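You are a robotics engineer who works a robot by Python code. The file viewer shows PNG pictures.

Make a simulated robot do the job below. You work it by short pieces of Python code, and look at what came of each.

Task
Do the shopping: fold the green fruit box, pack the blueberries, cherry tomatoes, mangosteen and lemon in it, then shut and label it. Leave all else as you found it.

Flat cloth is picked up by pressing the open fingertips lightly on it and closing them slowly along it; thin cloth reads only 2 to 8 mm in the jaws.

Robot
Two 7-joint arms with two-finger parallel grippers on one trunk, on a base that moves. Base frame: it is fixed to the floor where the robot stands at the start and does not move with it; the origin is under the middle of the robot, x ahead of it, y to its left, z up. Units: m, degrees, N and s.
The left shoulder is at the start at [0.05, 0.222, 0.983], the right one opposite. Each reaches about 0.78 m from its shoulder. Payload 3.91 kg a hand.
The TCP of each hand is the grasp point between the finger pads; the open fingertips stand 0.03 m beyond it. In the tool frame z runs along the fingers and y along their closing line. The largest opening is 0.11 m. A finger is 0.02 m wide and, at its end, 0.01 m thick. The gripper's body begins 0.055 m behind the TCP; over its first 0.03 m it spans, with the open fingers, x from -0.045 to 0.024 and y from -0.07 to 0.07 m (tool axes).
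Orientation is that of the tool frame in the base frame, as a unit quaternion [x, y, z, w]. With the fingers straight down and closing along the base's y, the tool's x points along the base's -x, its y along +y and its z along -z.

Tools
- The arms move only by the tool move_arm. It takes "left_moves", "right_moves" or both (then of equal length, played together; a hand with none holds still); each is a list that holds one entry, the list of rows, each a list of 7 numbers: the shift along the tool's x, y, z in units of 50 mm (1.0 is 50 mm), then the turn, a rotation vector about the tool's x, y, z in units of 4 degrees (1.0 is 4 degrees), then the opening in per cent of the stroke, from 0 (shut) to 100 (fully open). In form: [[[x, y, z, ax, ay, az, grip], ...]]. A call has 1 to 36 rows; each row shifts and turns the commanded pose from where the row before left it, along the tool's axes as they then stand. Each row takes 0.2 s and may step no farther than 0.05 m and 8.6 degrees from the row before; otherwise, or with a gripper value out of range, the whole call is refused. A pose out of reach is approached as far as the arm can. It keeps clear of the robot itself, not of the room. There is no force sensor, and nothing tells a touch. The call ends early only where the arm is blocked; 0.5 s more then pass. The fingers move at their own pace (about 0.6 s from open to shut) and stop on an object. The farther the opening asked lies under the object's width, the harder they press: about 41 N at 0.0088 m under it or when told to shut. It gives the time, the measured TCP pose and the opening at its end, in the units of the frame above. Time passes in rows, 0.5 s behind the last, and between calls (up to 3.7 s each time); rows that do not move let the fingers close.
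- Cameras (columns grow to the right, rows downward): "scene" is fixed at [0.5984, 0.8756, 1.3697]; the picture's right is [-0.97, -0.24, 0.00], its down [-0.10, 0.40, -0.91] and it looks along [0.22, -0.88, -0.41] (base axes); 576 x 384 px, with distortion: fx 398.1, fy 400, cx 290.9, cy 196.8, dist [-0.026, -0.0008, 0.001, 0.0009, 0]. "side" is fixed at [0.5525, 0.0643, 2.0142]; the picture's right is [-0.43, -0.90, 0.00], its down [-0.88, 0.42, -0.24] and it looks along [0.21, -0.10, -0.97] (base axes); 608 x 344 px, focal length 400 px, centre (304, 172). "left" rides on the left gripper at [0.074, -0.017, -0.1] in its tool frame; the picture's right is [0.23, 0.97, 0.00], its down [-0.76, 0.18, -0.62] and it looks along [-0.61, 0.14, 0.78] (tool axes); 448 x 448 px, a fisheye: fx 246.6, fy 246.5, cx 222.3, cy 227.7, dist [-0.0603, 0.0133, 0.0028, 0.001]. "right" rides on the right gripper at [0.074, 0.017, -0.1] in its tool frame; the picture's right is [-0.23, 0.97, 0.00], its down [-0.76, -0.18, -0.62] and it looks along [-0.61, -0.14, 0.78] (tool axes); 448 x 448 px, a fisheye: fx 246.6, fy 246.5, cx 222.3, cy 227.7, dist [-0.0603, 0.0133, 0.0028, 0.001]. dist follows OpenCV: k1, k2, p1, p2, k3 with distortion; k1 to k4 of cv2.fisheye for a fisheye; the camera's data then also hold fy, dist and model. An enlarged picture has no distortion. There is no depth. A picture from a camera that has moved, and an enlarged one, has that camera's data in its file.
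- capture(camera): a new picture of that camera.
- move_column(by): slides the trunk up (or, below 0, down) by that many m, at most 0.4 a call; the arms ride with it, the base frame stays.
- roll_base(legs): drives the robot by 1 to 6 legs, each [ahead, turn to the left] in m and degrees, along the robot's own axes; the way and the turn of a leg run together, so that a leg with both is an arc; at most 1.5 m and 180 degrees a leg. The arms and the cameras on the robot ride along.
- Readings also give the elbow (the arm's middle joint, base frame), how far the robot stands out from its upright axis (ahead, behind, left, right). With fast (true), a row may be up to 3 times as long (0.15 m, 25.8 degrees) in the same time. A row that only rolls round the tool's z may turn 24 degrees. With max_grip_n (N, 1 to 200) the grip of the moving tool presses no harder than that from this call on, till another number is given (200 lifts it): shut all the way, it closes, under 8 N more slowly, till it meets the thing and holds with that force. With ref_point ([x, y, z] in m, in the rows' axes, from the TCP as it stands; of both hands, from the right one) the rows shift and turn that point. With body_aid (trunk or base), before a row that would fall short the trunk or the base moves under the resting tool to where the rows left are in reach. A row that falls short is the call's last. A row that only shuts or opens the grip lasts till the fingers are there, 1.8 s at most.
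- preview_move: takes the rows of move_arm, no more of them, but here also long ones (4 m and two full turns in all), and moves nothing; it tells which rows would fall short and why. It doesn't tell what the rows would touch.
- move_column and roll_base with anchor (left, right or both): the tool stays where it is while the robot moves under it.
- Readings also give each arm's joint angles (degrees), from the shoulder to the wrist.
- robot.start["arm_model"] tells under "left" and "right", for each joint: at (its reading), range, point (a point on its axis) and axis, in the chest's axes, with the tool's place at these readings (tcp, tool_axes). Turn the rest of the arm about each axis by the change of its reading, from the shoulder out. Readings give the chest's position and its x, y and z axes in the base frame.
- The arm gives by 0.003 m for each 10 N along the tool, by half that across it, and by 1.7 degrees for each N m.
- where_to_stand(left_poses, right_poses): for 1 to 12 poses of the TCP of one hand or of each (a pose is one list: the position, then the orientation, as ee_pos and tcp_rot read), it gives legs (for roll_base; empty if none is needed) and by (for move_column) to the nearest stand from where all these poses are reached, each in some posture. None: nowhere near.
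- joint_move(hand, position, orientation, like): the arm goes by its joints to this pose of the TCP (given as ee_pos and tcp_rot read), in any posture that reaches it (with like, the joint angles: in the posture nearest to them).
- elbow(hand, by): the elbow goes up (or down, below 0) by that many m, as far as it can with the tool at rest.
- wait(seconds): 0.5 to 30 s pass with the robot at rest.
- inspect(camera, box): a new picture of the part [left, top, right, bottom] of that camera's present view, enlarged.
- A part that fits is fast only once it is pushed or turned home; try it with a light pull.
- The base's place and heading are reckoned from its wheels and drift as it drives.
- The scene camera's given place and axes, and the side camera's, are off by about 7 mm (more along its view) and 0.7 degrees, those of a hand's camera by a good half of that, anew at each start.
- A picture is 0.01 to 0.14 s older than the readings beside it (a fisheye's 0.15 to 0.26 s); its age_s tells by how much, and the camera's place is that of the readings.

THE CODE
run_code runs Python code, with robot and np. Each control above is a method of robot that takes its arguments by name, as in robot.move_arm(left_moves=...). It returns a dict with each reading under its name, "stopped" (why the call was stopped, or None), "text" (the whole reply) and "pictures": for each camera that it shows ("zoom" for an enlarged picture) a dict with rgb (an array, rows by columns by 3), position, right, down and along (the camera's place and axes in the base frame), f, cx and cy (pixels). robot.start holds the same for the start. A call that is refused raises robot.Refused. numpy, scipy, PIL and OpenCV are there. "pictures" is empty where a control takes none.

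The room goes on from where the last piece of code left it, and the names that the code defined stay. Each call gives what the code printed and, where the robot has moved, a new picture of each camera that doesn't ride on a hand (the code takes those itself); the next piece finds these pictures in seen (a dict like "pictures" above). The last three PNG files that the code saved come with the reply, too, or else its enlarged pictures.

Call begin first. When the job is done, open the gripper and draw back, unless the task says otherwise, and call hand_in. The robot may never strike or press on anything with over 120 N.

Request:
begin()

```text
The code runs in /workdir/runs/start0.
time: 0.0
left_ee_pos: [0.338, 0.0518, 1.0941]
left_tcp_rot: [-0.001, 1.0, 0.0, 0.0]
left_gripper_width: 0.1099
left_joint angles: [124.8, 19.2, -74.2, 87.6, 125.2, -115.2, 81.4]
left_elbow: [0.2841, 0.3007, 1.153]
right_ee_pos: [0.3548, -0.1909, 1.077]
right_tcp_rot: [0.0, 1.0, 0.001, -0.001]
right_gripper_width: 0.1102
right_joint angles: [130.5, 43.1, -86.7, 96.9, -54.2, 115.2, -117.1]
right_elbow: [0.2275, -0.4111, 1.1332]
trunk travel left (down, up): [-0.225, 0.257]
robot x, y, heading: [-0.0014, 0.0011, 0.2]
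stands out: [0.401, 0.293, 0.368, 0.475]
chest position: [-0.0002, -0.0005, 0.983]
chest axes: [[1.0, 0.0, 0.0], [0.0, 1.0, 0.0], [0.0, 0.0, 1.0]]
at 0 s; pictures: scene, side
```

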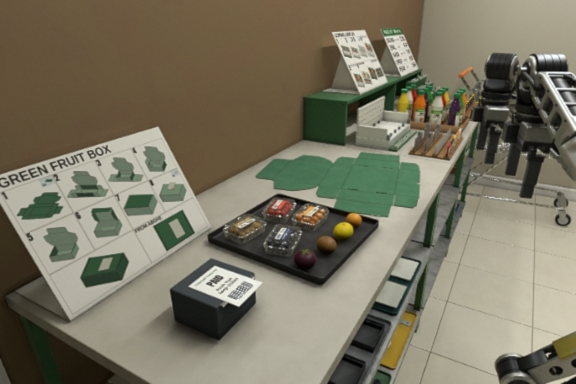

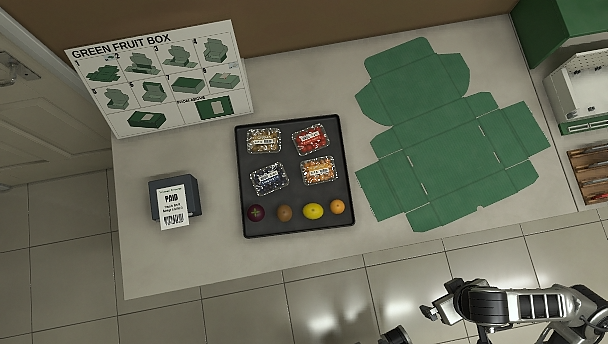

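```python
from PIL import Image
import cv2, json
print(robot.start.keys())
print({k:(v if k!='pictures' else None) for k,v in robot.start.items()})
def save(p,name,scale=1):
    im=Image.fromarray(np.asarray(p['rgb']).astype(np.uint8))
    if scale!=1: im=im.resize((int(im.width*scale),int(im.height*scale)),Image.LANCZOS)
    im.save(name)
r=robot.inspect(camera='side',box=[55,10,265,145]); save(r['pictures']['zoom'],'a.png'); print(r['text'])
r=robot.inspect(camera='scene',box=[0,120,220,325]); save(r['pictures']['zoom'],'b.png')
r=robot.inspect(camera='side',box=[340,25,570,245]); save(r['pictures']['zoom'],'c.png')
print({k:v for k,v in r['pictures']['zoom'].items() if k!='rgb'}, r['pictures']['zoom']['rgb'].shape)
```

```text
dict_keys(['stopped', 'text', 'time', 'left_ee_pos', 'left_tcp_rot', 'left_gripper_width', 'left_joint angles', 'left_elbow', 'right_ee_pos', 'right_tcp_rot', 'right_gripper_width', 'right_joint angles', 'right_elbow', 'trunk travel left (down, up)', 'robot x, y, heading', 'stands out', 'chest position', 'chest axes', 'pictures', 'arm_model'])
{'stopped': None, 'text': 'time: 0.0\nleft_ee_pos: [0.338, 0.0518, 1.0941]\nleft_tcp_rot: [-0.001, 1.0, 0.0, 0.0]\nleft_gripper_width: 0.1099\nleft_joint angles: [124.8, 19.2, -74.2, 87.6, 125.2, -115.2, 81.4]\nleft_elbow: [0.2841, 0.3007, 1.153]\nright_ee_pos: [0.3548, -0.1909, 1.077]\nright_tcp_rot: [0.0, 1.0, 0.001, -0.001]\nright_gripper_width: 0.1102\nright_joint angles: [130.5, 43.1, -86.7, 96.9, -54.2, 115.2, -117.1]\nright_elbow: [0.2275, -0.4111, 1.1332]\ntrunk travel left (down, up): [-0.225, 0.257]\nrobot x, y, heading: [-0.0014, 0.0011, 0.2]\nstands out: [0.401, 0.293, 0.368, 0.475]\nchest position: [-0.0002, -0.0005, 0.983]\nchest axes: [[1.0, 0.0, 0.0], [0.0, 1.0, 0.0], [0.0, 0.0, 1.0]]', 'time':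 0.0, 'left_ee_pos': [0.338, 0.0518, 1.0941], 'left_tcp_rot': [-0.001, 1.0, 0.0, 0.0], 'left_gripper_width': 0.1099, 'left_joint angles': [124.8, 19.2, -74.2, 87.6, 125.2, -115.2, 81.4], 'left_elbow': [0.2841, 0.3007, 1.153], 'right_ee_pos': [0.3548, -0.1909, 1.077], 'right_tcp_rot': [0.0, 1.0, 0.001, -0.001], 'right_gripper_width': 0.1102, 'right_joint angles': [130.5, 43.1, -86.7, 96.9, -54.2, 115.2, -117.1], 'right_elbow': [0.2275, -0.4111, 1.1332], 'trunk travel left (down, up)': [-0.225, 0.257], 'robot x, y, heading': [-0.0014, 0.0011, 0.2], 'stands out': [0.401, 0.293, 0.368, 0.475], 'chest position': [-0.0002, -0.0005, 0.983], 'chest axes': [[1.0, 0.0, 0.0], [0.0, 1.0, 0.0], [0.0, 0.0, 1.0]], 'pictures': None, 'arm_model': {'left': {'at': [124.76, 19.18, -74.2, 87.63, 125.21, -115.17, 81.43], 'range': [[-66.0, 170.0], [-23.0, 147.0], [-147.0, 147.0], [2.0, 144.0], [-164.0, 164.0], [-115.0, 115.0], [-172.0, 172.0]], 'point': [[0.05, 0.1578, 0.0], [0.05, 0.2222, 0.0], [0.1193, 0.2516, 0.0481], [0.283, 0.3018, 0.1683], [0.311, 0.2267, 0.218], [0.3377, 0.0515, 0.3014], [0.3377, 0.0515, 0.2464]], 'axis': [[0.0, -1.0, 0.0], [-0.5701, 0.0, 0.8216], [-0.776, -0.3285, -0.5385], [0.6221, -0.2572, -0.7395], [-0.1364, 0.8945, -0.4258], [-0.9886, -0.1506, 0.0003], [0.0002, 0.0007, 1.0]], 'slides': [False, False, False, False, False, False, False], 'tcp': [0.3377, 0.0514, 0.1114], 'tool_axes': [[-1.0, -0.0015, 0.0002], [-0.0015, 1.0, -0.0007], [-0.0002, -0.0007, -1.0]]}, 'right': {'at': [130.48, 43.12, -86.72, 96.91, -54.22, 115.16, -117.07], 'range': [[-66.0, 170.0], [-23.0, 147.0], [-147.0, 147.0], [2.0, 144.0], [-164.0, 164.0], [-115.0, 115.0], [-172.0, 172.0]], 'point': [[0.05, -0.1578, 0.0], [0.05, -0.2222, 0.0], [0.0996, -0.2833, 0.0423], [0.2248, -0.4111, 0.1508], [0.275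, -0.3487, 0.2006], [0.3556, -0.1909, 0.284], [0.3556, -0.1909, 0.229]], 'axis': [[0.0, -1.0, 0.0], [0.6492, 0.0, -0.7606], [0.5551, -0.6836, 0.4739], [-0.6779, -0.0417, 0.734], [0.4117, 0.8056, 0.426], [-0.8904, 0.4551, 0.0], [0.0004, 0.0009, -1.0]], 'slides': [False, False, False, False, False, False, False], 'tcp': [0.3557, -0.1908, 0.094], 'tool_axes': [[-1.0, 0.0, -0.0004], [0.0, 1.0, 0.0009], [0.0004, 0.0009, -1.0]]}}}
2.55 times; it has an f, cx and cy of its own
{'position': array([0.5525, 0.0643, 2.0142]), 'right': array([-0.4343, -0.9008,  0.    ]), 'down': array([-0.8753,  0.422 , -0.2363]), 'along': array([ 0.2128, -0.1026, -0.9717]), 'f': 625.9, 'cx': 132.7, 'cy': 229.9, 'age_s': 0.037} (344, 608, 3)
at 0 s; pictures: a.png, b.png, c.png
```

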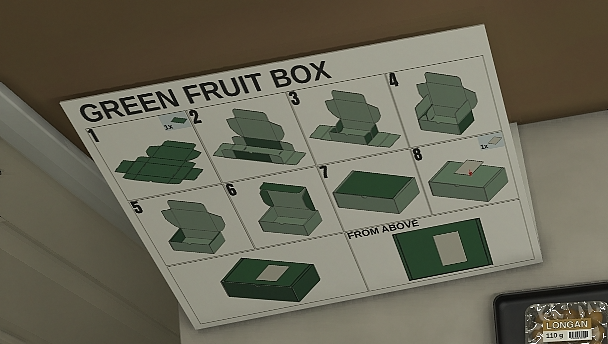

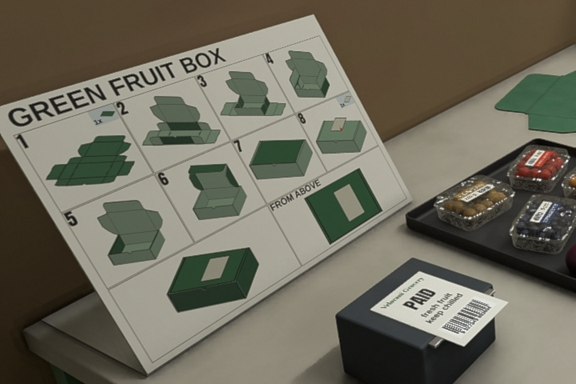

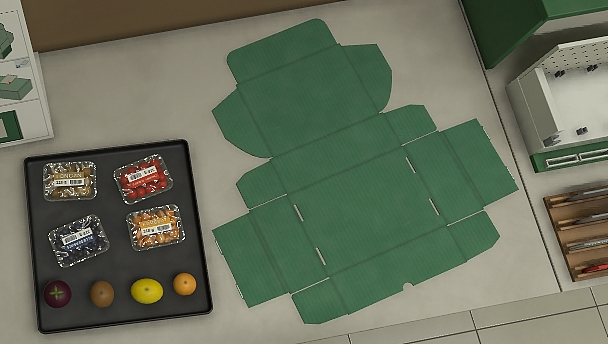

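```python
def zoom(cam,box,name,scale=2):
    r=robot.inspect(camera=cam,box=box); p=r['pictures']['zoom']; save(p,name,scale); return p
zoom('scene',[5,155,100,225],'a.png')
zoom('scene',[85,135,180,205],'b.png')
zoom('scene',[25,200,135,275],'c.png')
```

```text
at 0 s; pictures: a.png, b.png, c.png
```

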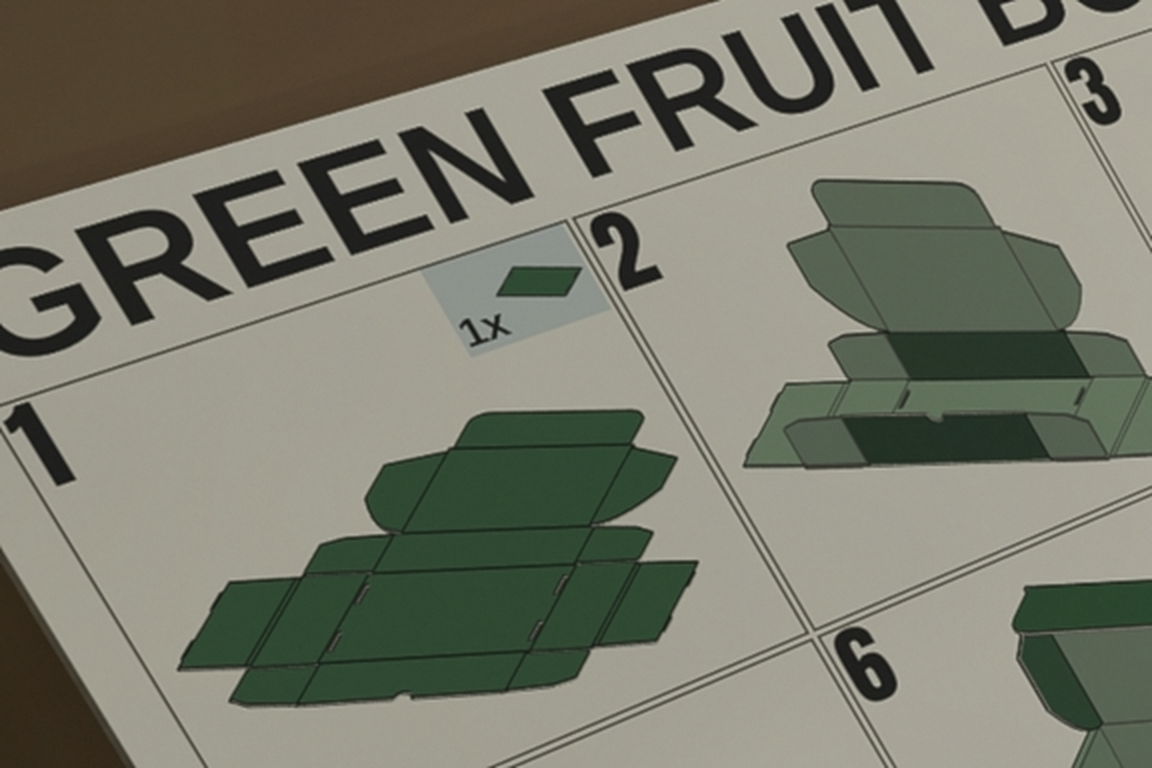

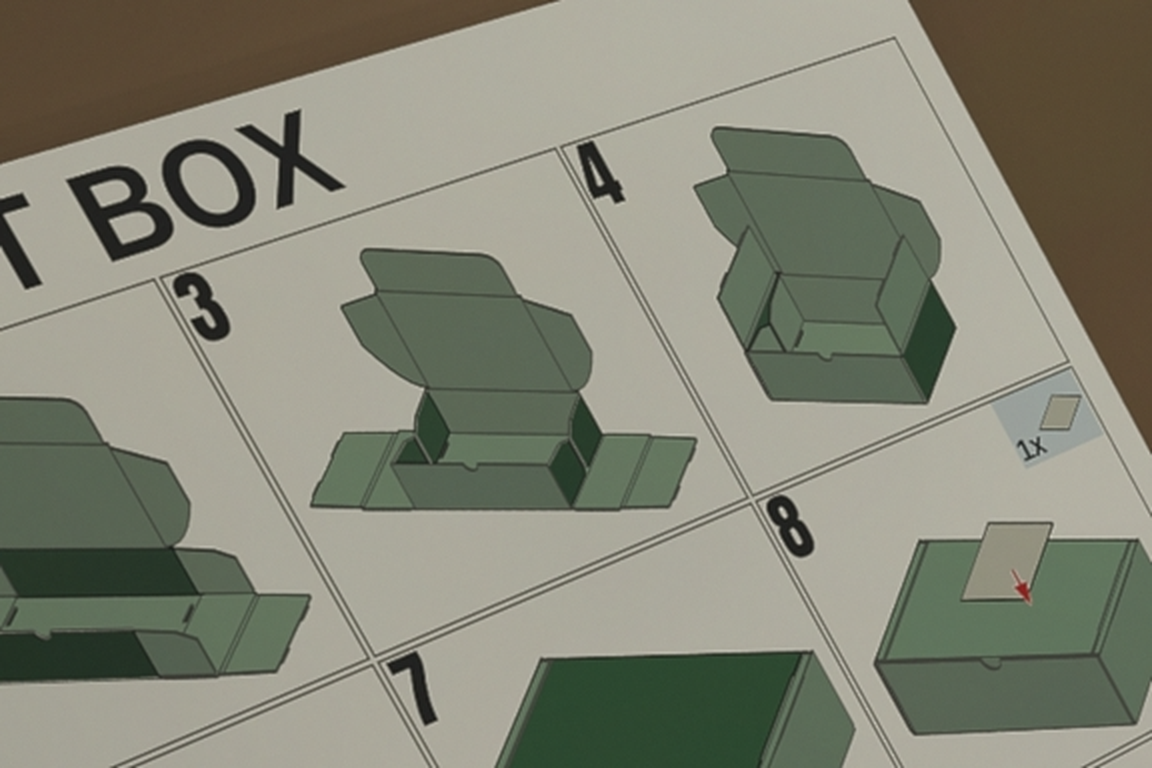

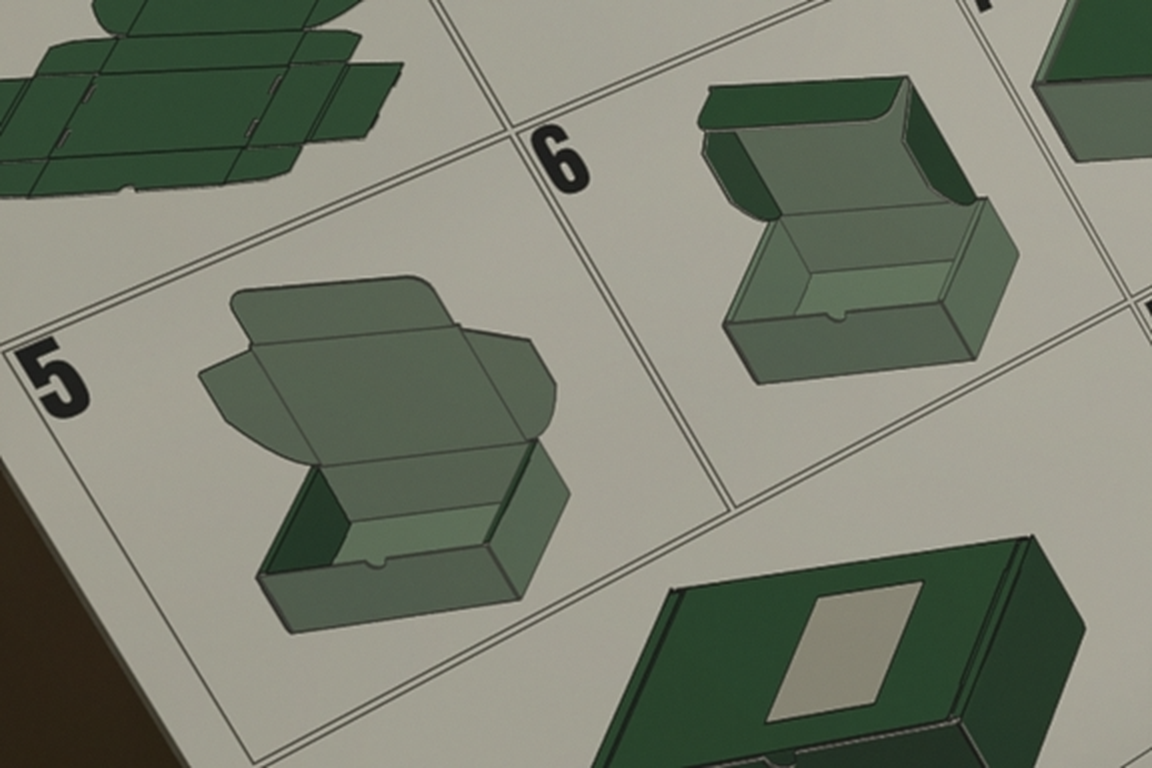

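```python
zoom('side',[75,45,165,95],'a.png')
zoom('side',[150,30,240,80],'b.png')
zoom('side',[95,70,200,130],'c.png')
```

```text
at 0 s; pictures: a.png, b.png, c.png
```

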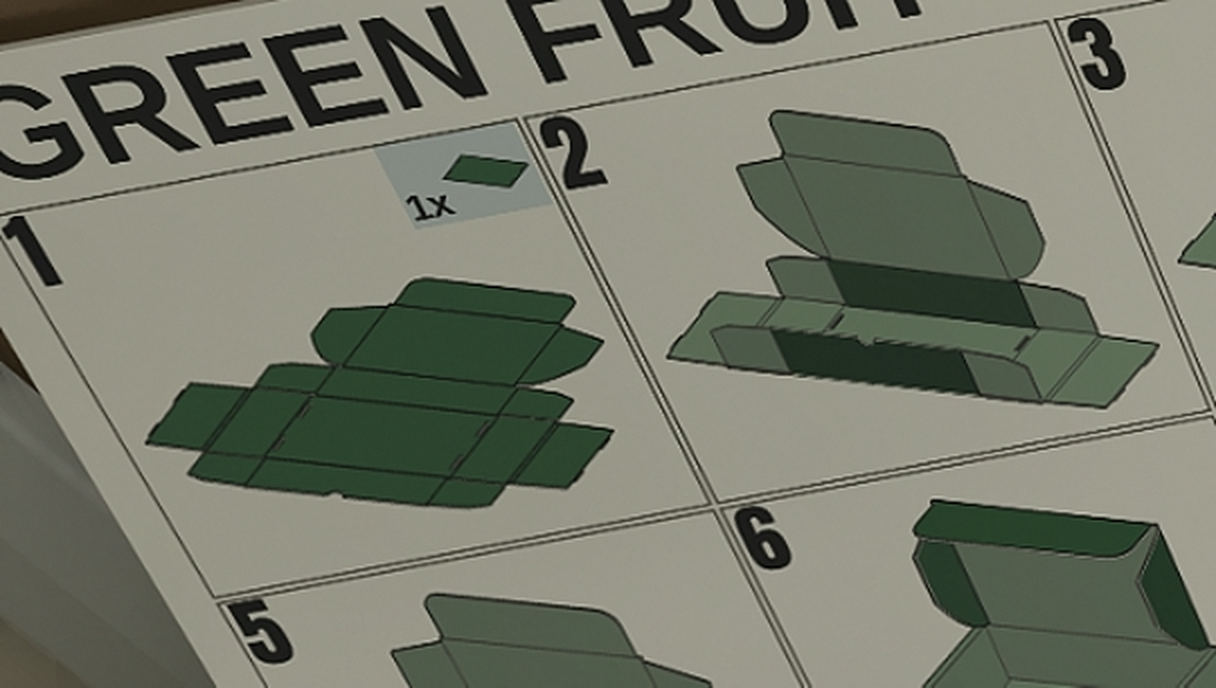

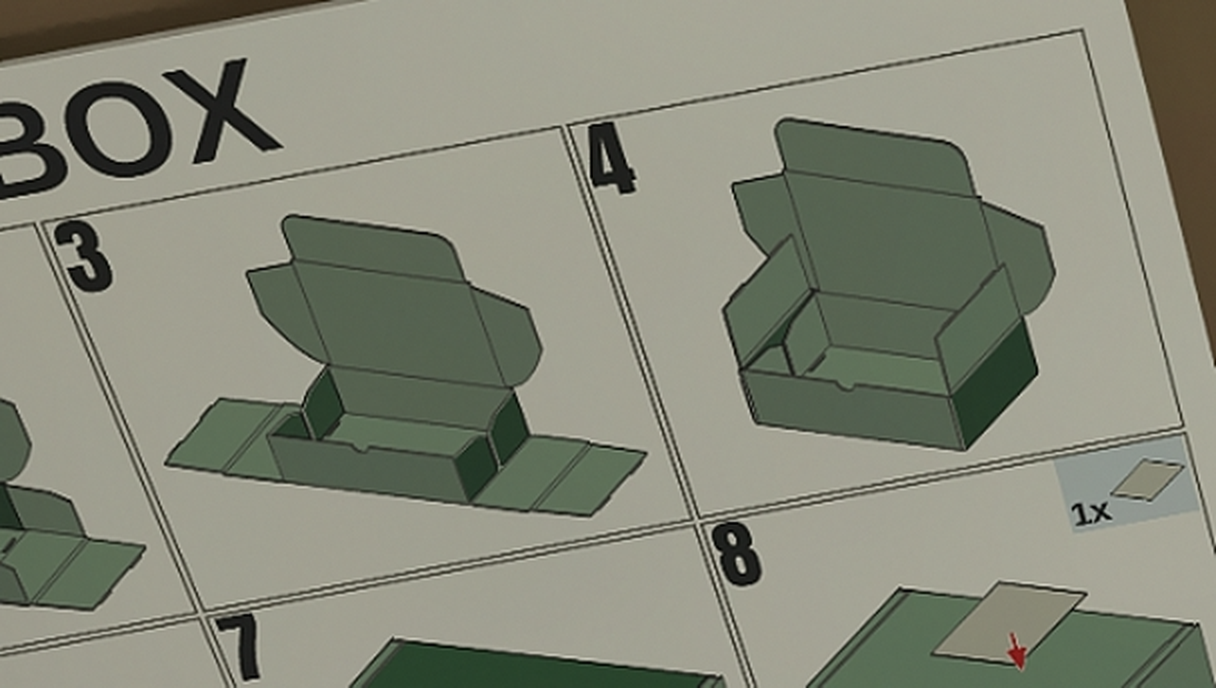

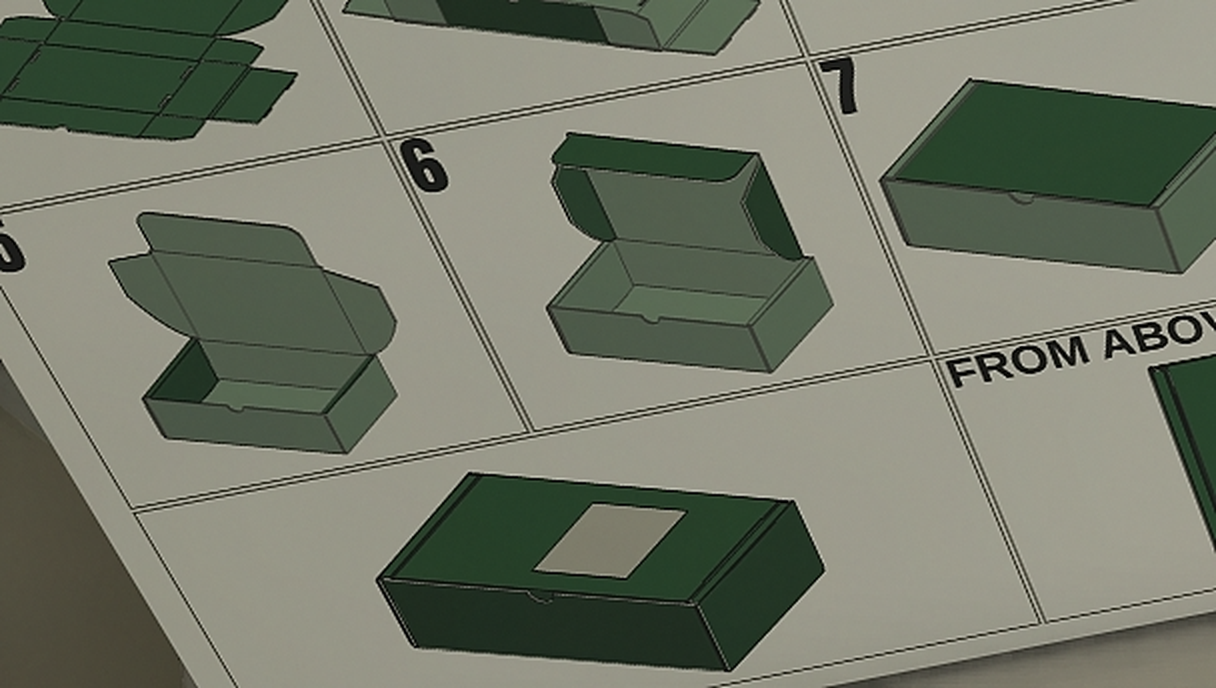

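```python
for k,p in robot.start['pictures'].items(): print(k,{a:b for a,b in p.items() if a!='rgb'})
pz1=zoom('side',[345,100,475,240],'a.png')
pz2=zoom('side',[440,80,560,220],'b.png')
pz3=zoom('scene',[250,140,430,225],'c.png')
```

```text
scene {'position': array([0.5984, 0.8756, 1.3697]), 'right': array([-0.9716, -0.2366,  0.    ]), 'down': array([-0.0979,  0.4021, -0.9104]), 'along': array([ 0.2154, -0.8845, -0.4138]), 'f': 398.1, 'cx': 290.9, 'cy': 196.8, 'fy': 400.0, 'dist': array([-0.026 , -0.0008,  0.001 ,  0.0009,  0.    ]), 'model': 'radial', 'age_s': 0.039}
right {'position': array([ 0.2823, -0.1729,  1.1766]), 'right': array([ 0.2265,  0.974 , -0.    ]), 'down': array([ 0.7614, -0.177 ,  0.6237]), 'along': array([ 0.6074, -0.1412, -0.7817]), 'f': 246.6, 'cx': 222.3, 'cy': 227.7, 'fy': 246.5, 'dist': array([-0.0603,  0.0133,  0.0028,  0.001 ]), 'model': 'fisheye', 'age_s': 0.162}
left {'position': array([0.2641, 0.0335, 1.1947]), 'right': array([-0.2284,  0.9736,  0.0012]), 'down': array([0.7622, 0.1779, 0.6224]), 'along': array([ 0.6058,  0.1431, -0.7827]), 'f': 246.6, 'cx': 222.3, 'cy': 227.7, 'fy': 246.5, 'dist': array([-0.0603,  0.0133,  0.0028,  0.001 ]), 'model': 'fisheye', 'age_s': 0.234}
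side {'position': array([0.5525, 0.0643, 2.0142]), 'right': array([-0.4343, -0.9008,  0.    ]), 'down': array([-0.8753,  0.422 , -0.2363]), 'along': array([ 0.2128, -0.1026, -0.9717]), 'f': 400.3, 'cx': 304.0, 'cy': 172.0, 'age_s': 0.037}
at 0 s; pictures: a.png, b.png, c.png
```

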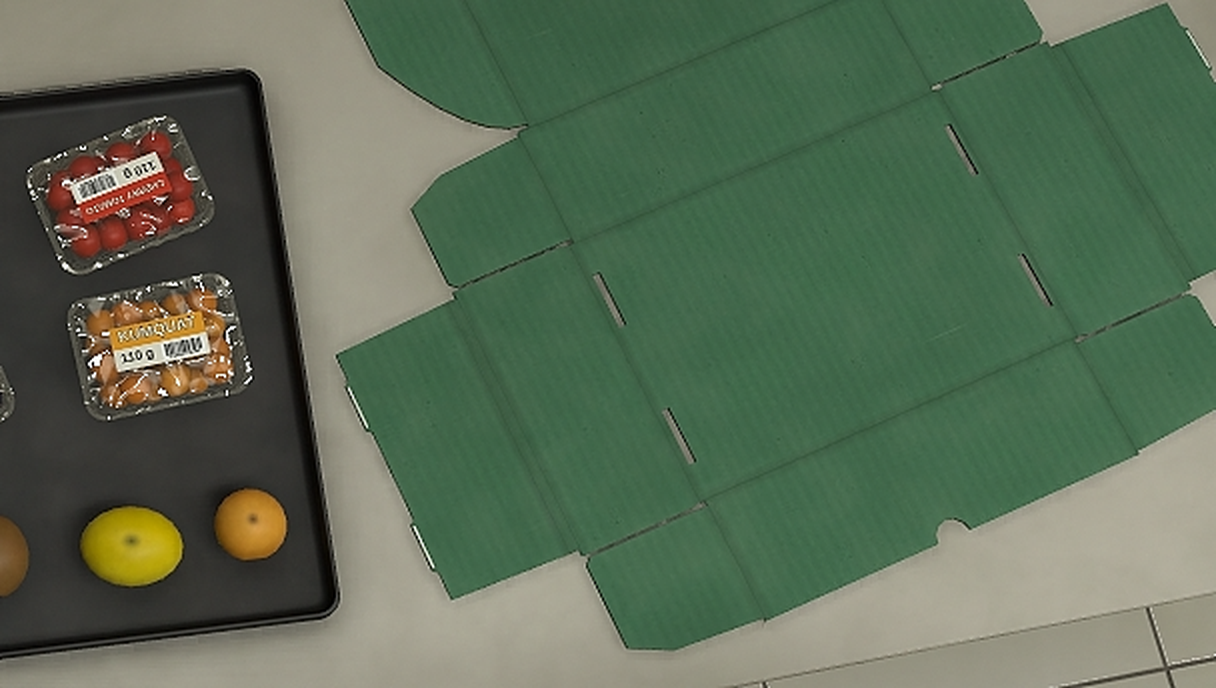

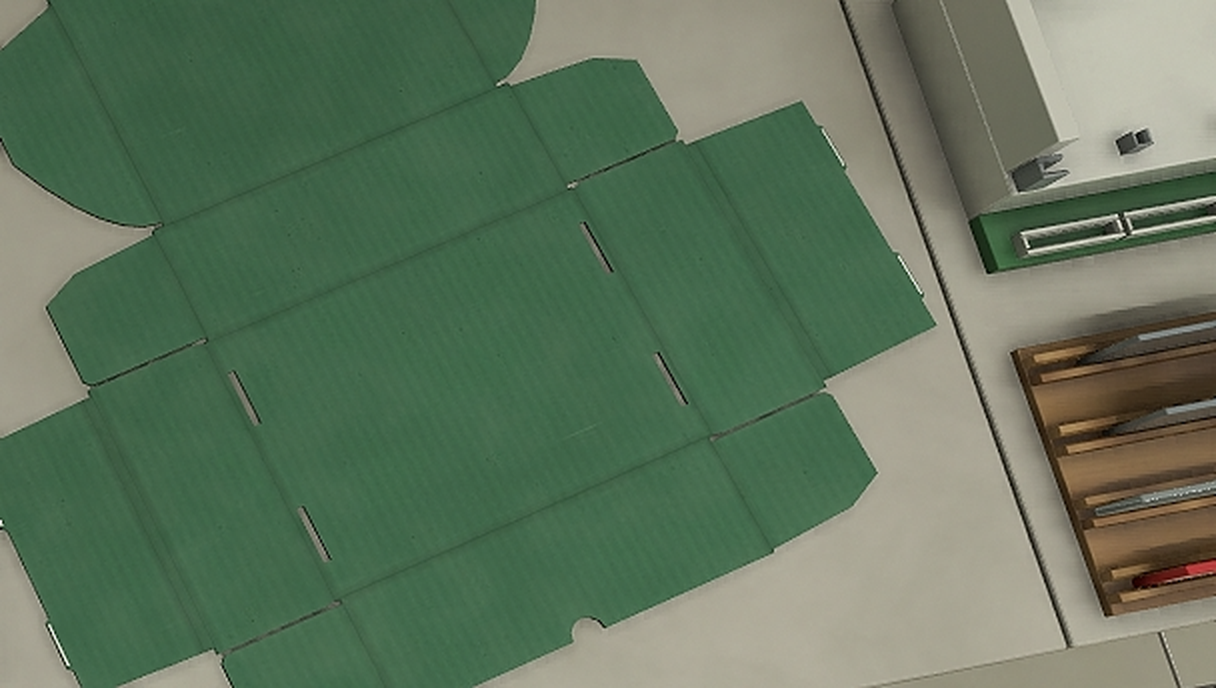

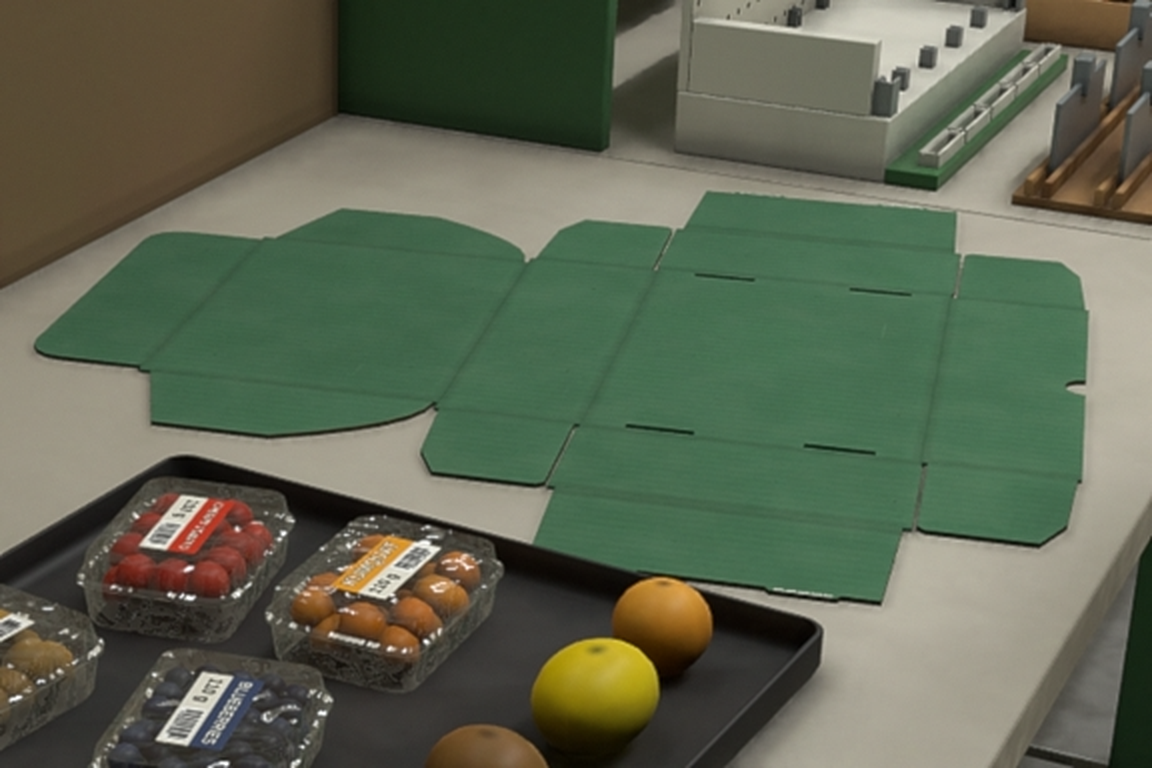

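```python
from scipy.spatial.transform import Rotation as Rot
np.set_printoptions(precision=4,suppress=True,linewidth=150)
def ray(p,u,v,s=1):
    u=(u+0.5)/s-0.5; v=(v+0.5)/s-0.5
    fx=p['f']; fy=p.get('fy',fx)
    K=np.array([[fx,0,p['cx']],[0,fy,p['cy']],[0,0,1.]])
    m=p.get('model',None)
    pt=np.array([[[u,v]]],float)
    if m=='fisheye': x,y=cv2.fisheye.undistortPoints(pt,K,np.array(p['dist'],float)).ravel()
    elif m=='radial': x,y=cv2.undistortPoints(pt,K,np.array(p['dist'],float)).ravel()
    else: x,y=(u-p['cx'])/fx,(v-p['cy'])/fy
    d=x*np.array(p['right'])+y*np.array(p['down'])+np.array(p['along'])
    return np.array(p['position'],float),d/np.linalg.norm(d)
def proj(p,X,s=1):
    X=np.atleast_2d(X)-p['position']
    c=np.stack([X@p['right'],X@p['down'],X@p['along']],1)
    fx=p['f']; fy=p.get('fy',fx)
    K=np.array([[fx,0,p['cx']],[0,fy,p['cy']],[0,0,1.]])
    m=p.get('model',None)
    if m=='fisheye': uv=cv2.fisheye.projectPoints(c[None],np.zeros(3),np.zeros(3),K,np.array(p['dist'],float))[0].reshape(-1,2)
    elif m=='radial': uv=cv2.projectPoints(c,np.zeros(3),np.zeros(3),K,np.array(p['dist'],float))[0].reshape(-1,2)
    else: uv=np.stack([c[:,0]/c[:,2]*fx+p['cx'],c[:,1]/c[:,2]*fy+p['cy']],1)
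    return (uv+0.5)*s-0.5
def onz(p,u,v,z,s=1):
    o,d=ray(p,u,v,s); return o+d*(z-o[2])/d[2]
def tri(rays):
    A=np.zeros((3,3));b=np.zeros(3)
    for o,d in rays:
        M=np.eye(3)-np.outer(d,d);A+=M;b+=M@o
    X=np.linalg.solve(A,b)
    return X,[float(np.round(np.linalg.norm(np.cross(X-o,d)),4)) for o,d in rays]
for n,(a,b,c) in {'BL':(pz1,(570,243),(576,426)),'FL':(pz1,(703,505),(923,464)),'BR':(pz2,(572,185),(656,268)),'FR':(pz2,(713,437),(956,296)),'sideL_front':(pz1,(451,599),(881,601)),'sideR_back':(pz2,(802,101),(708,191)),'sideR_front':(pz2,(935,324),(956,212)),'lidL':(pz1,(521,130),(436,405)),'lidR':(pz2,(503,84),(527,261))}.items():
    print(n,tri([ray(a,*b,2),ray(pz3,*c,2)]))
save(robot.start['pictures']['left'],'a.png',2);save(robot.start['pictures']['right'],'b.png',2)
```

```text
BL (array([ 0.7361, -0.3617,  0.839 ]), [0.0074, 0.0074])
FL (array([ 0.5573, -0.3534,  0.839 ]), [0.0069, 0.0069])
BR (array([ 0.7227, -0.6225,  0.8381]), [0.0104, 0.0104])
FR (array([ 0.5433, -0.6136,  0.838 ]), [0.0106, 0.0106])
sideL_front (array([ 0.5742, -0.1893,  0.8405]), [0.0061, 0.0061])
sideR_back (array([ 0.7059, -0.7859,  0.8377]), [0.0123, 0.0123])
sideR_front (array([ 0.5436, -0.7784,  0.8373]), [0.0118, 0.0118])
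lidL (array([ 0.8134, -0.3696,  0.8406]), [0.0083, 0.0083])
lidR (array([ 0.8019, -0.6195,  0.8372]), [0.0099, 0.0099])
at 0 s; pictures: a.png, b.png
```

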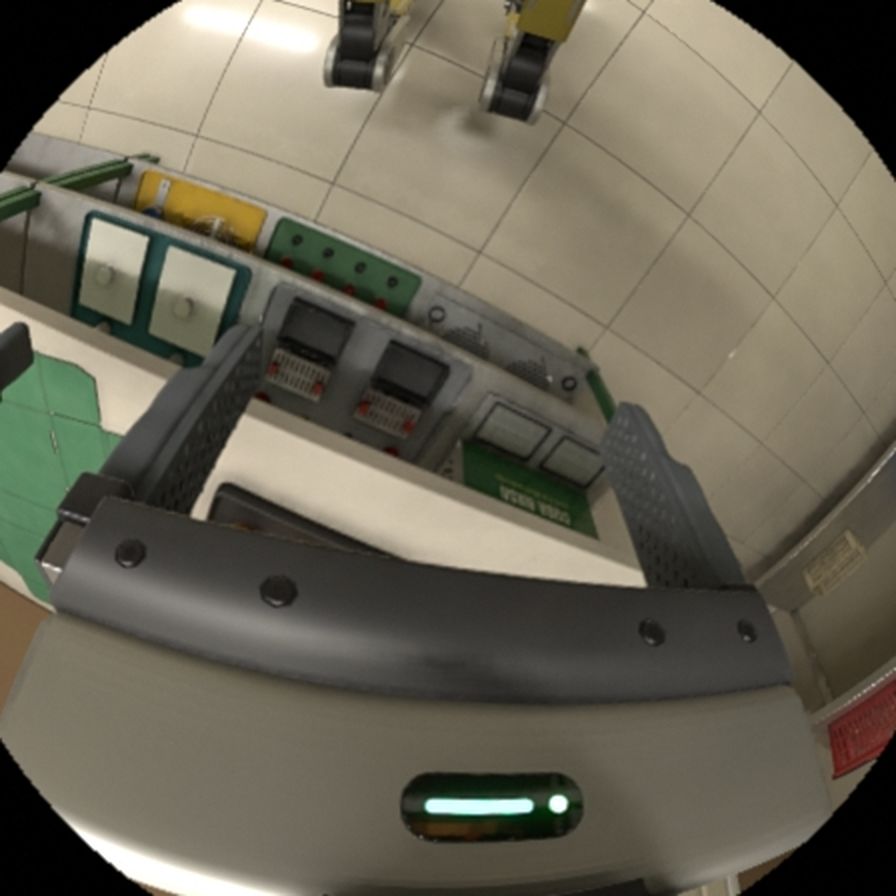

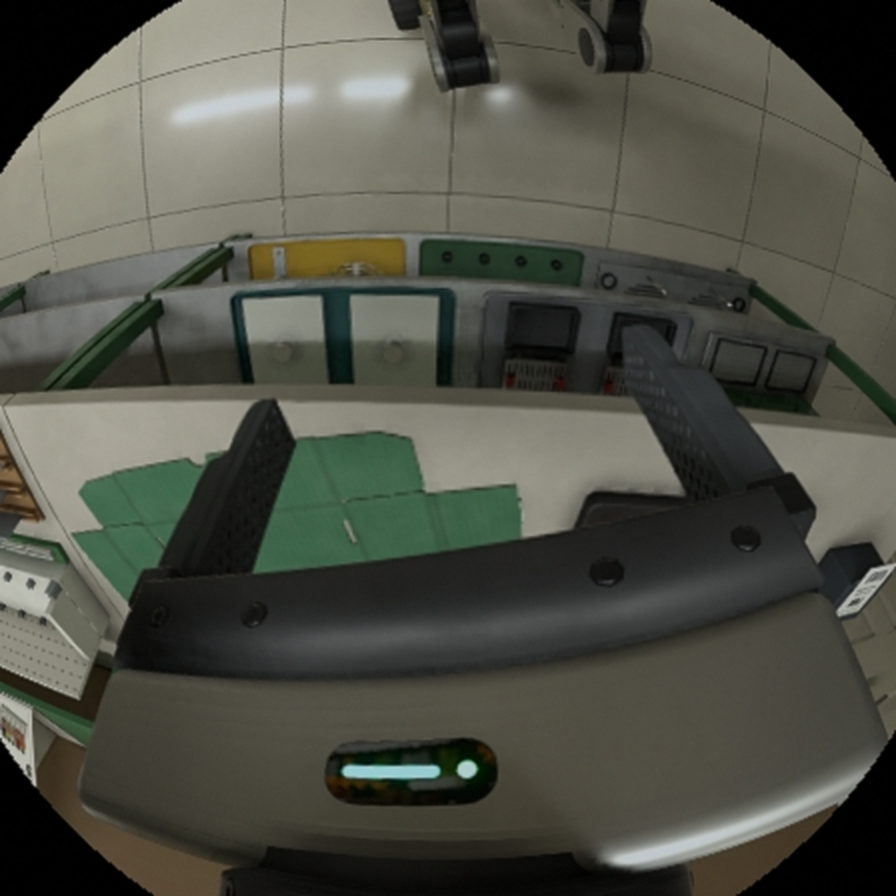

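```python
from PIL import ImageDraw
def ortho(p,z,x0,x1,y0,y1,res,name=None,grid=0.05,R=None):
    # picture: up=+x, left=+y
    W=int((y1-y0)/res);H=int((x1-x0)/res)
    yy=y1-(np.arange(W)+0.5)*res; xx=x1-(np.arange(H)+0.5)*res
    Y,X=np.meshgrid(yy,xx)
    P=np.stack([X.ravel(),Y.ravel(),np.full(X.size,z)],1)
    if R is not None: P=R(P)
    uv=proj(p,P).astype(np.float32).reshape(H,W,2)
    im=cv2.remap(np.ascontiguousarray(p['rgb']).astype(np.uint8),uv[...,0],uv[...,1],cv2.INTER_CUBIC)
    im=Image.fromarray(im);d=ImageDraw.Draw(im,'RGBA')
    if grid:
        for x in np.arange(np.ceil(x0/grid)*grid,x1,grid):
            r=(x1-x)/res; d.line([(0,r),(W,r)],fill=(255,255,0,70)); d.text((2,r),'%.2f'%x,fill=(255,255,0,255))
        for y in np.arange(np.ceil(y0/grid)*grid,y1,grid):
            c=(y1-y)/res; d.line([(c,0),(c,H)],fill=(255,255,0,70)); d.text((c+2,2),'%.2f'%y,fill=(255,255,0,255))
    if name: im.save(name)
    return im
ps=robot.capture(camera='side')['pictures']['side']
ortho(ps,0.838,0.0,1.35,-1.1,0.7,0.0014,'a.png',0.1)
pz=zoom('side',[340,25,570,245],'b.png',1)
ortho(pz,0.838,0.4,1.15,-0.85,-0.1,0.0007,'b.png',0.05)
for uv in [(125,298),(579,211),(511,13),(250,58)]: print(onz(ps,*uv,0.838))
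```

```text
[0.7003 0.5512 0.838 ]
[ 0.3505 -0.7401  0.838 ]
[ 1.0026 -0.9219  0.838 ]
[ 1.2296 -0.0674  0.838 ]
at 0 s; pictures: a.png, b.png
```

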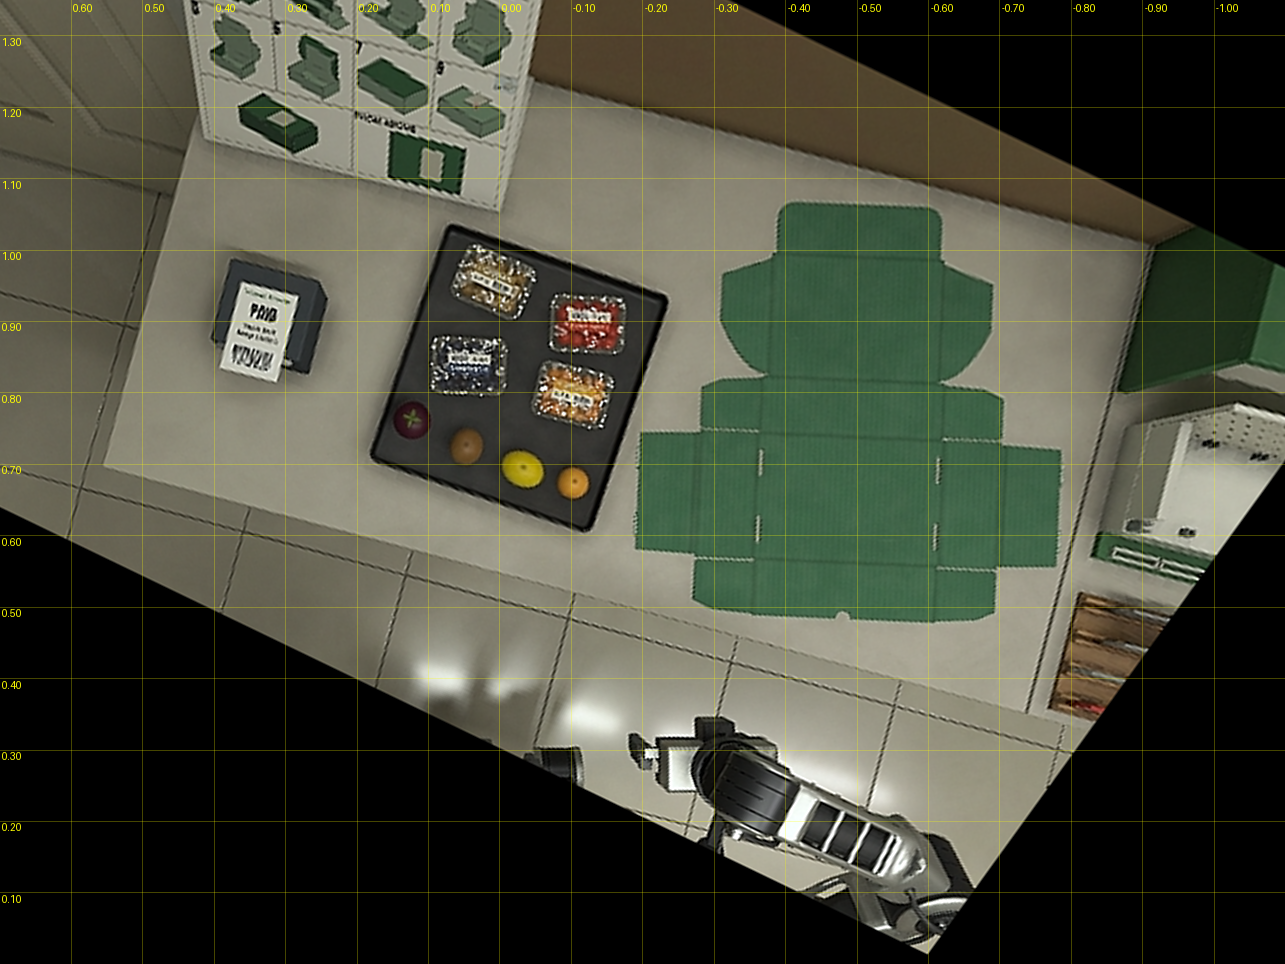

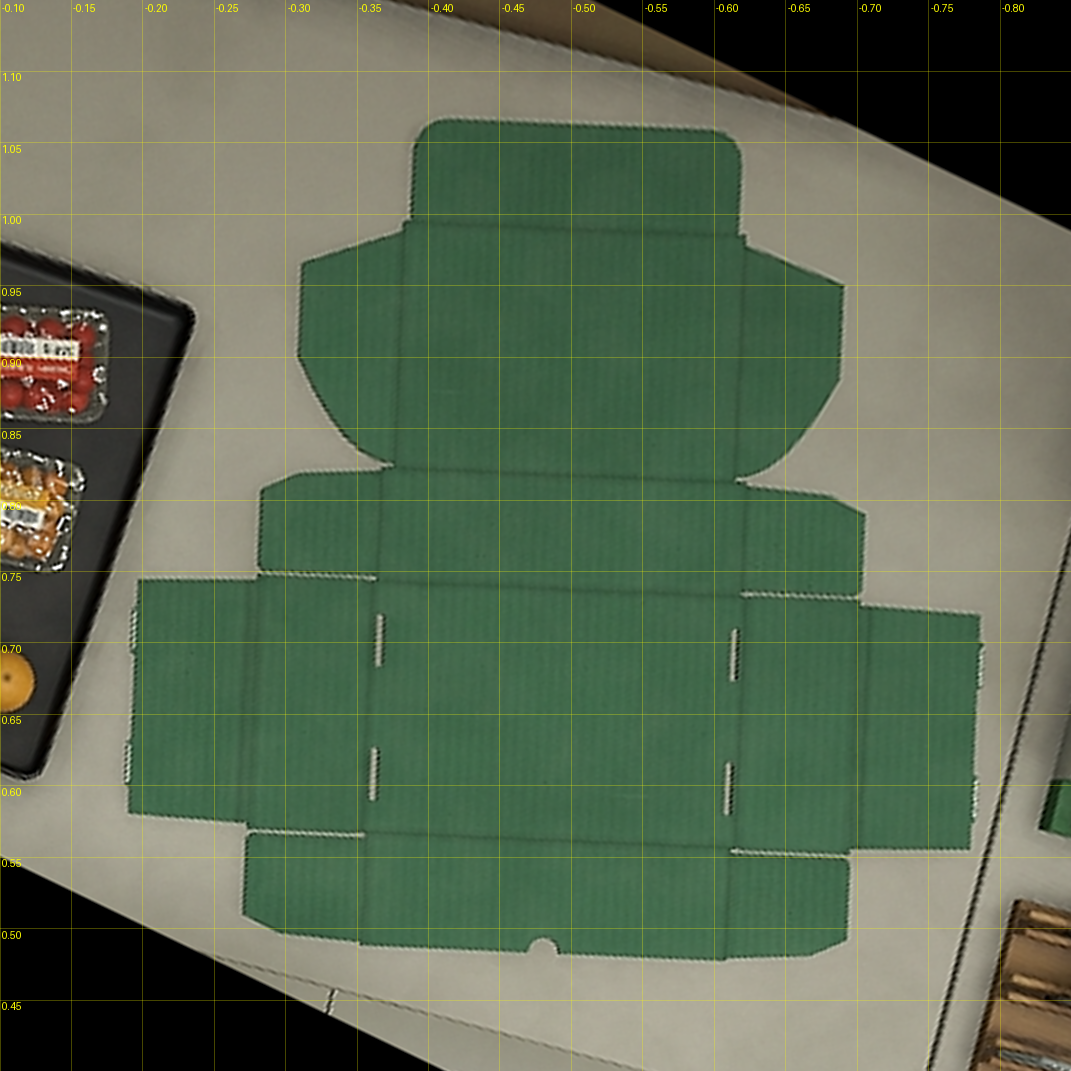

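```python
pr=robot.start['pictures']['right']; pl=robot.start['pictures']['left']
print(tri([ray(pr,470,80,2),ray(pl,358,82,2)]))
print(tri([ray(pr,622,66,2),ray(pl,514,114,2)]))
for uv in [(250,247),(580,258)]: print([onz(pr,*uv,z,2) for z in (0.15,0.3)])
print(onz(pr,450,392,0.838,2),onz(pr,10,398,0.838,2),onz(pr,860,425,0.838,2))
q=[0,1,0,0]
print(robot.where_to_stand(left_poses=[[0.65,-0.3,0.87]+q,[0.8,-0.4,0.87]+q],right_poses=[[0.65,-0.7,0.87]+q,[0.8,-0.6,0.87]+q])['text'])
zoom('scene',[440,0,576,384],'a.png',1.5)
print([m for m in dir(robot) if not m.startswith('_')])
```

```text
(array([ 0.202 , -0.1168,  0.3973]), [0.0012, 0.0012])
(array([0.2019, 0.1311, 0.3805]), [0.0009, 0.0009])
[array([ 0.4051, -0.6452,  0.15  ]), array([ 0.3872, -0.5762,  0.3   ])]
[array([0.6103, 0.0518, 0.15  ]), array([0.5624, 0.019 , 0.3   ])]
[ 0.4825 -0.2154  0.838 ] [ 0.3486 -0.7032  0.838 ] [0.6101 0.2475 0.838 ]
legs: None
by: None
['Refused', 'start']
at 0 s; pictures: scene, side, a.png
```

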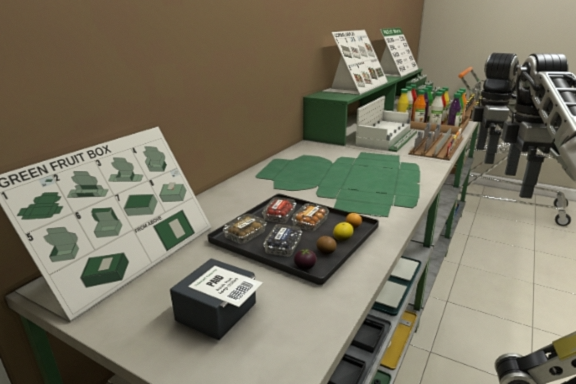

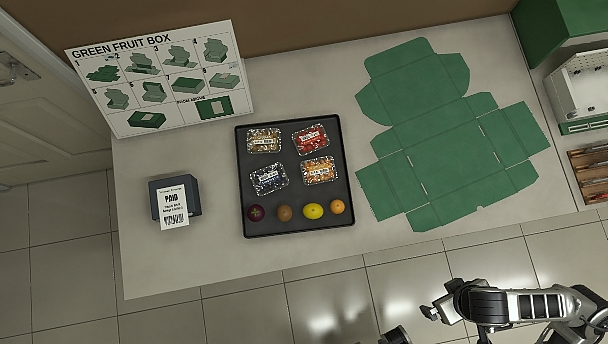

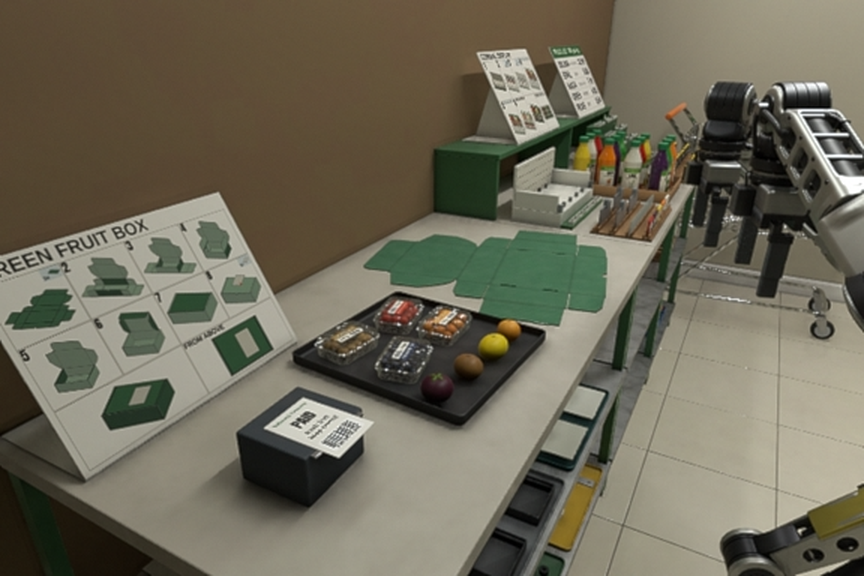

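```python
lib = r'''
import numpy as np
from scipy.spatial.transform import Rotation as Rot, Slerp
from scipy.optimize import least_squares
S={}
def upd(r):
    for k,v in r.items():
        if k not in('pictures','text','arm_model'): S[k]=v
    return r
AM=robot.start['arm_model']
def fk(h,q,pts=False):
    m=AM[h]; R=np.eye(3); t=np.zeros(3); P=[]
    for i in range(7):
        a=np.array(m['axis'][i]); a=a/np.linalg.norm(a); p=np.array(m['point'][i])
        P.append(R@p+t)
        Ri=Rot.from_rotvec(a*np.radians(q[i]-m['at'][i])).as_matrix()
        t=t+R@(p-Ri@p); R=R@Ri
    T=R@np.array(m['tcp'])+t; Rt=R@np.array(m['tool_axes']).T
    return (T,Rt,np.array(P)) if pts else (T,Rt)
def chest():
    return np.array(S['chest position']),np.array(S['chest axes']).T
def pose(h):
    return np.array(S[h+'_ee_pos'],float),Rot.from_quat(S[h+'_tcp_rot']).as_matrix()
'''
exec(lib)
upd(robot.start)
r=upd(robot.move_column(by=0.18)); print(r['text'])
for h in('left','right'):
    c,Rc=chest();T,Rt=fk(h,S[h+'_joint angles']);print(c+Rc@T,pose(h)[0])
```

```text
time: 2.8
left_ee_pos: [0.3373, 0.0521, 1.2741]
left_tcp_rot: [-0.001, 1.0, 0.0, 0.0]
left_gripper_width: 0.1099
left_joint angles: [124.6, 19.2, -74.0, 87.7, 125.1, -115.3, 81.6]
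left_elbow: [0.2829, 0.3001, 1.3342]
right_ee_pos: [0.357, -0.1912, 1.257]
right_tcp_rot: [0.0, 1.0, 0.002, -0.001]
right_gripper_width: 0.1102
right_joint angles: [130.5, 43.1, -86.7, 96.9, -54.2, 115.1, -117.1]
right_elbow: [0.2255, -0.4082, 1.3127]
trunk travel left (down, up): [-0.405, 0.077]
robot x, y, heading: [-0.0014, 0.0011, 0.2]
stands out: [0.401, 0.293, 0.368, 0.475]
chest position: [0.0009, 0.0002, 1.1621]
chest axes: [[1.0, 0.0, 0.0], [0.0, 1.0, 0.0], [0.0, 0.0, 1.0]]
[0.3386 0.0519 1.2734] [0.3373 0.0521 1.2741]
[ 0.3566 -0.1903  1.2563] [ 0.357  -0.1912  1.257 ]
at 3 s; pictures: scene, side
```

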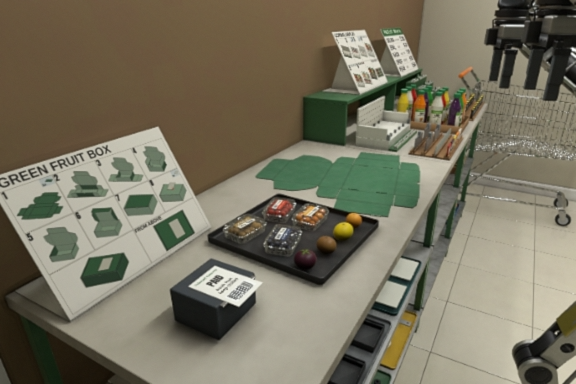

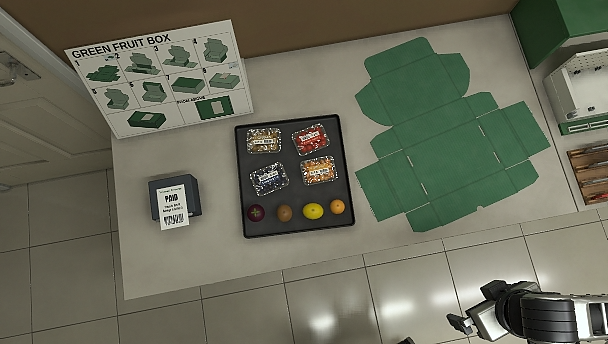

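```python
r=upd(robot.roll_base(legs=[[0,-87],[0.315,0],[0,71.6]])); print(r['text'])
def cap(cam,name=None,s=2):
    p=robot.capture(camera=cam)['pictures'][cam]
    if name: save(p,name,s)
    return p
cap('left','a.png');cap('right','b.png');
```

```text
time: 11.8
left_ee_pos: [0.3608, -0.3504, 1.274]
left_tcp_rot: [0.12, 0.993, 0.0, 0.001]
left_gripper_width: 0.1099
left_joint angles: [124.6, 19.1, -73.9, 87.7, 125.1, -115.3, 81.6]
left_elbow: [0.3657, -0.0929, 1.3279]
right_ee_pos: [0.3201, -0.5902, 1.2578]
right_tcp_rot: [0.121, 0.993, 0.001, -0.001]
right_gripper_width: 0.1102
right_joint angles: [130.4, 43.0, -86.6, 96.8, -54.3, 115.2, -117.0]
right_elbow: [0.1419, -0.772, 1.3146]
trunk travel left (down, up): [-0.405, 0.078]
robot x, y, heading: [0.0241, -0.3229, -13.9]
stands out: [0.402, 0.293, 0.368, 0.474]
chest position: [0.0216, -0.3195, 1.1635]
chest axes: [[0.9708, -0.2401, 0.0], [0.2401, 0.9708, 0.0002], [-0.0001, -0.0002, 1.0]]
at 12 s; pictures: scene, side, a.png, b.png
```

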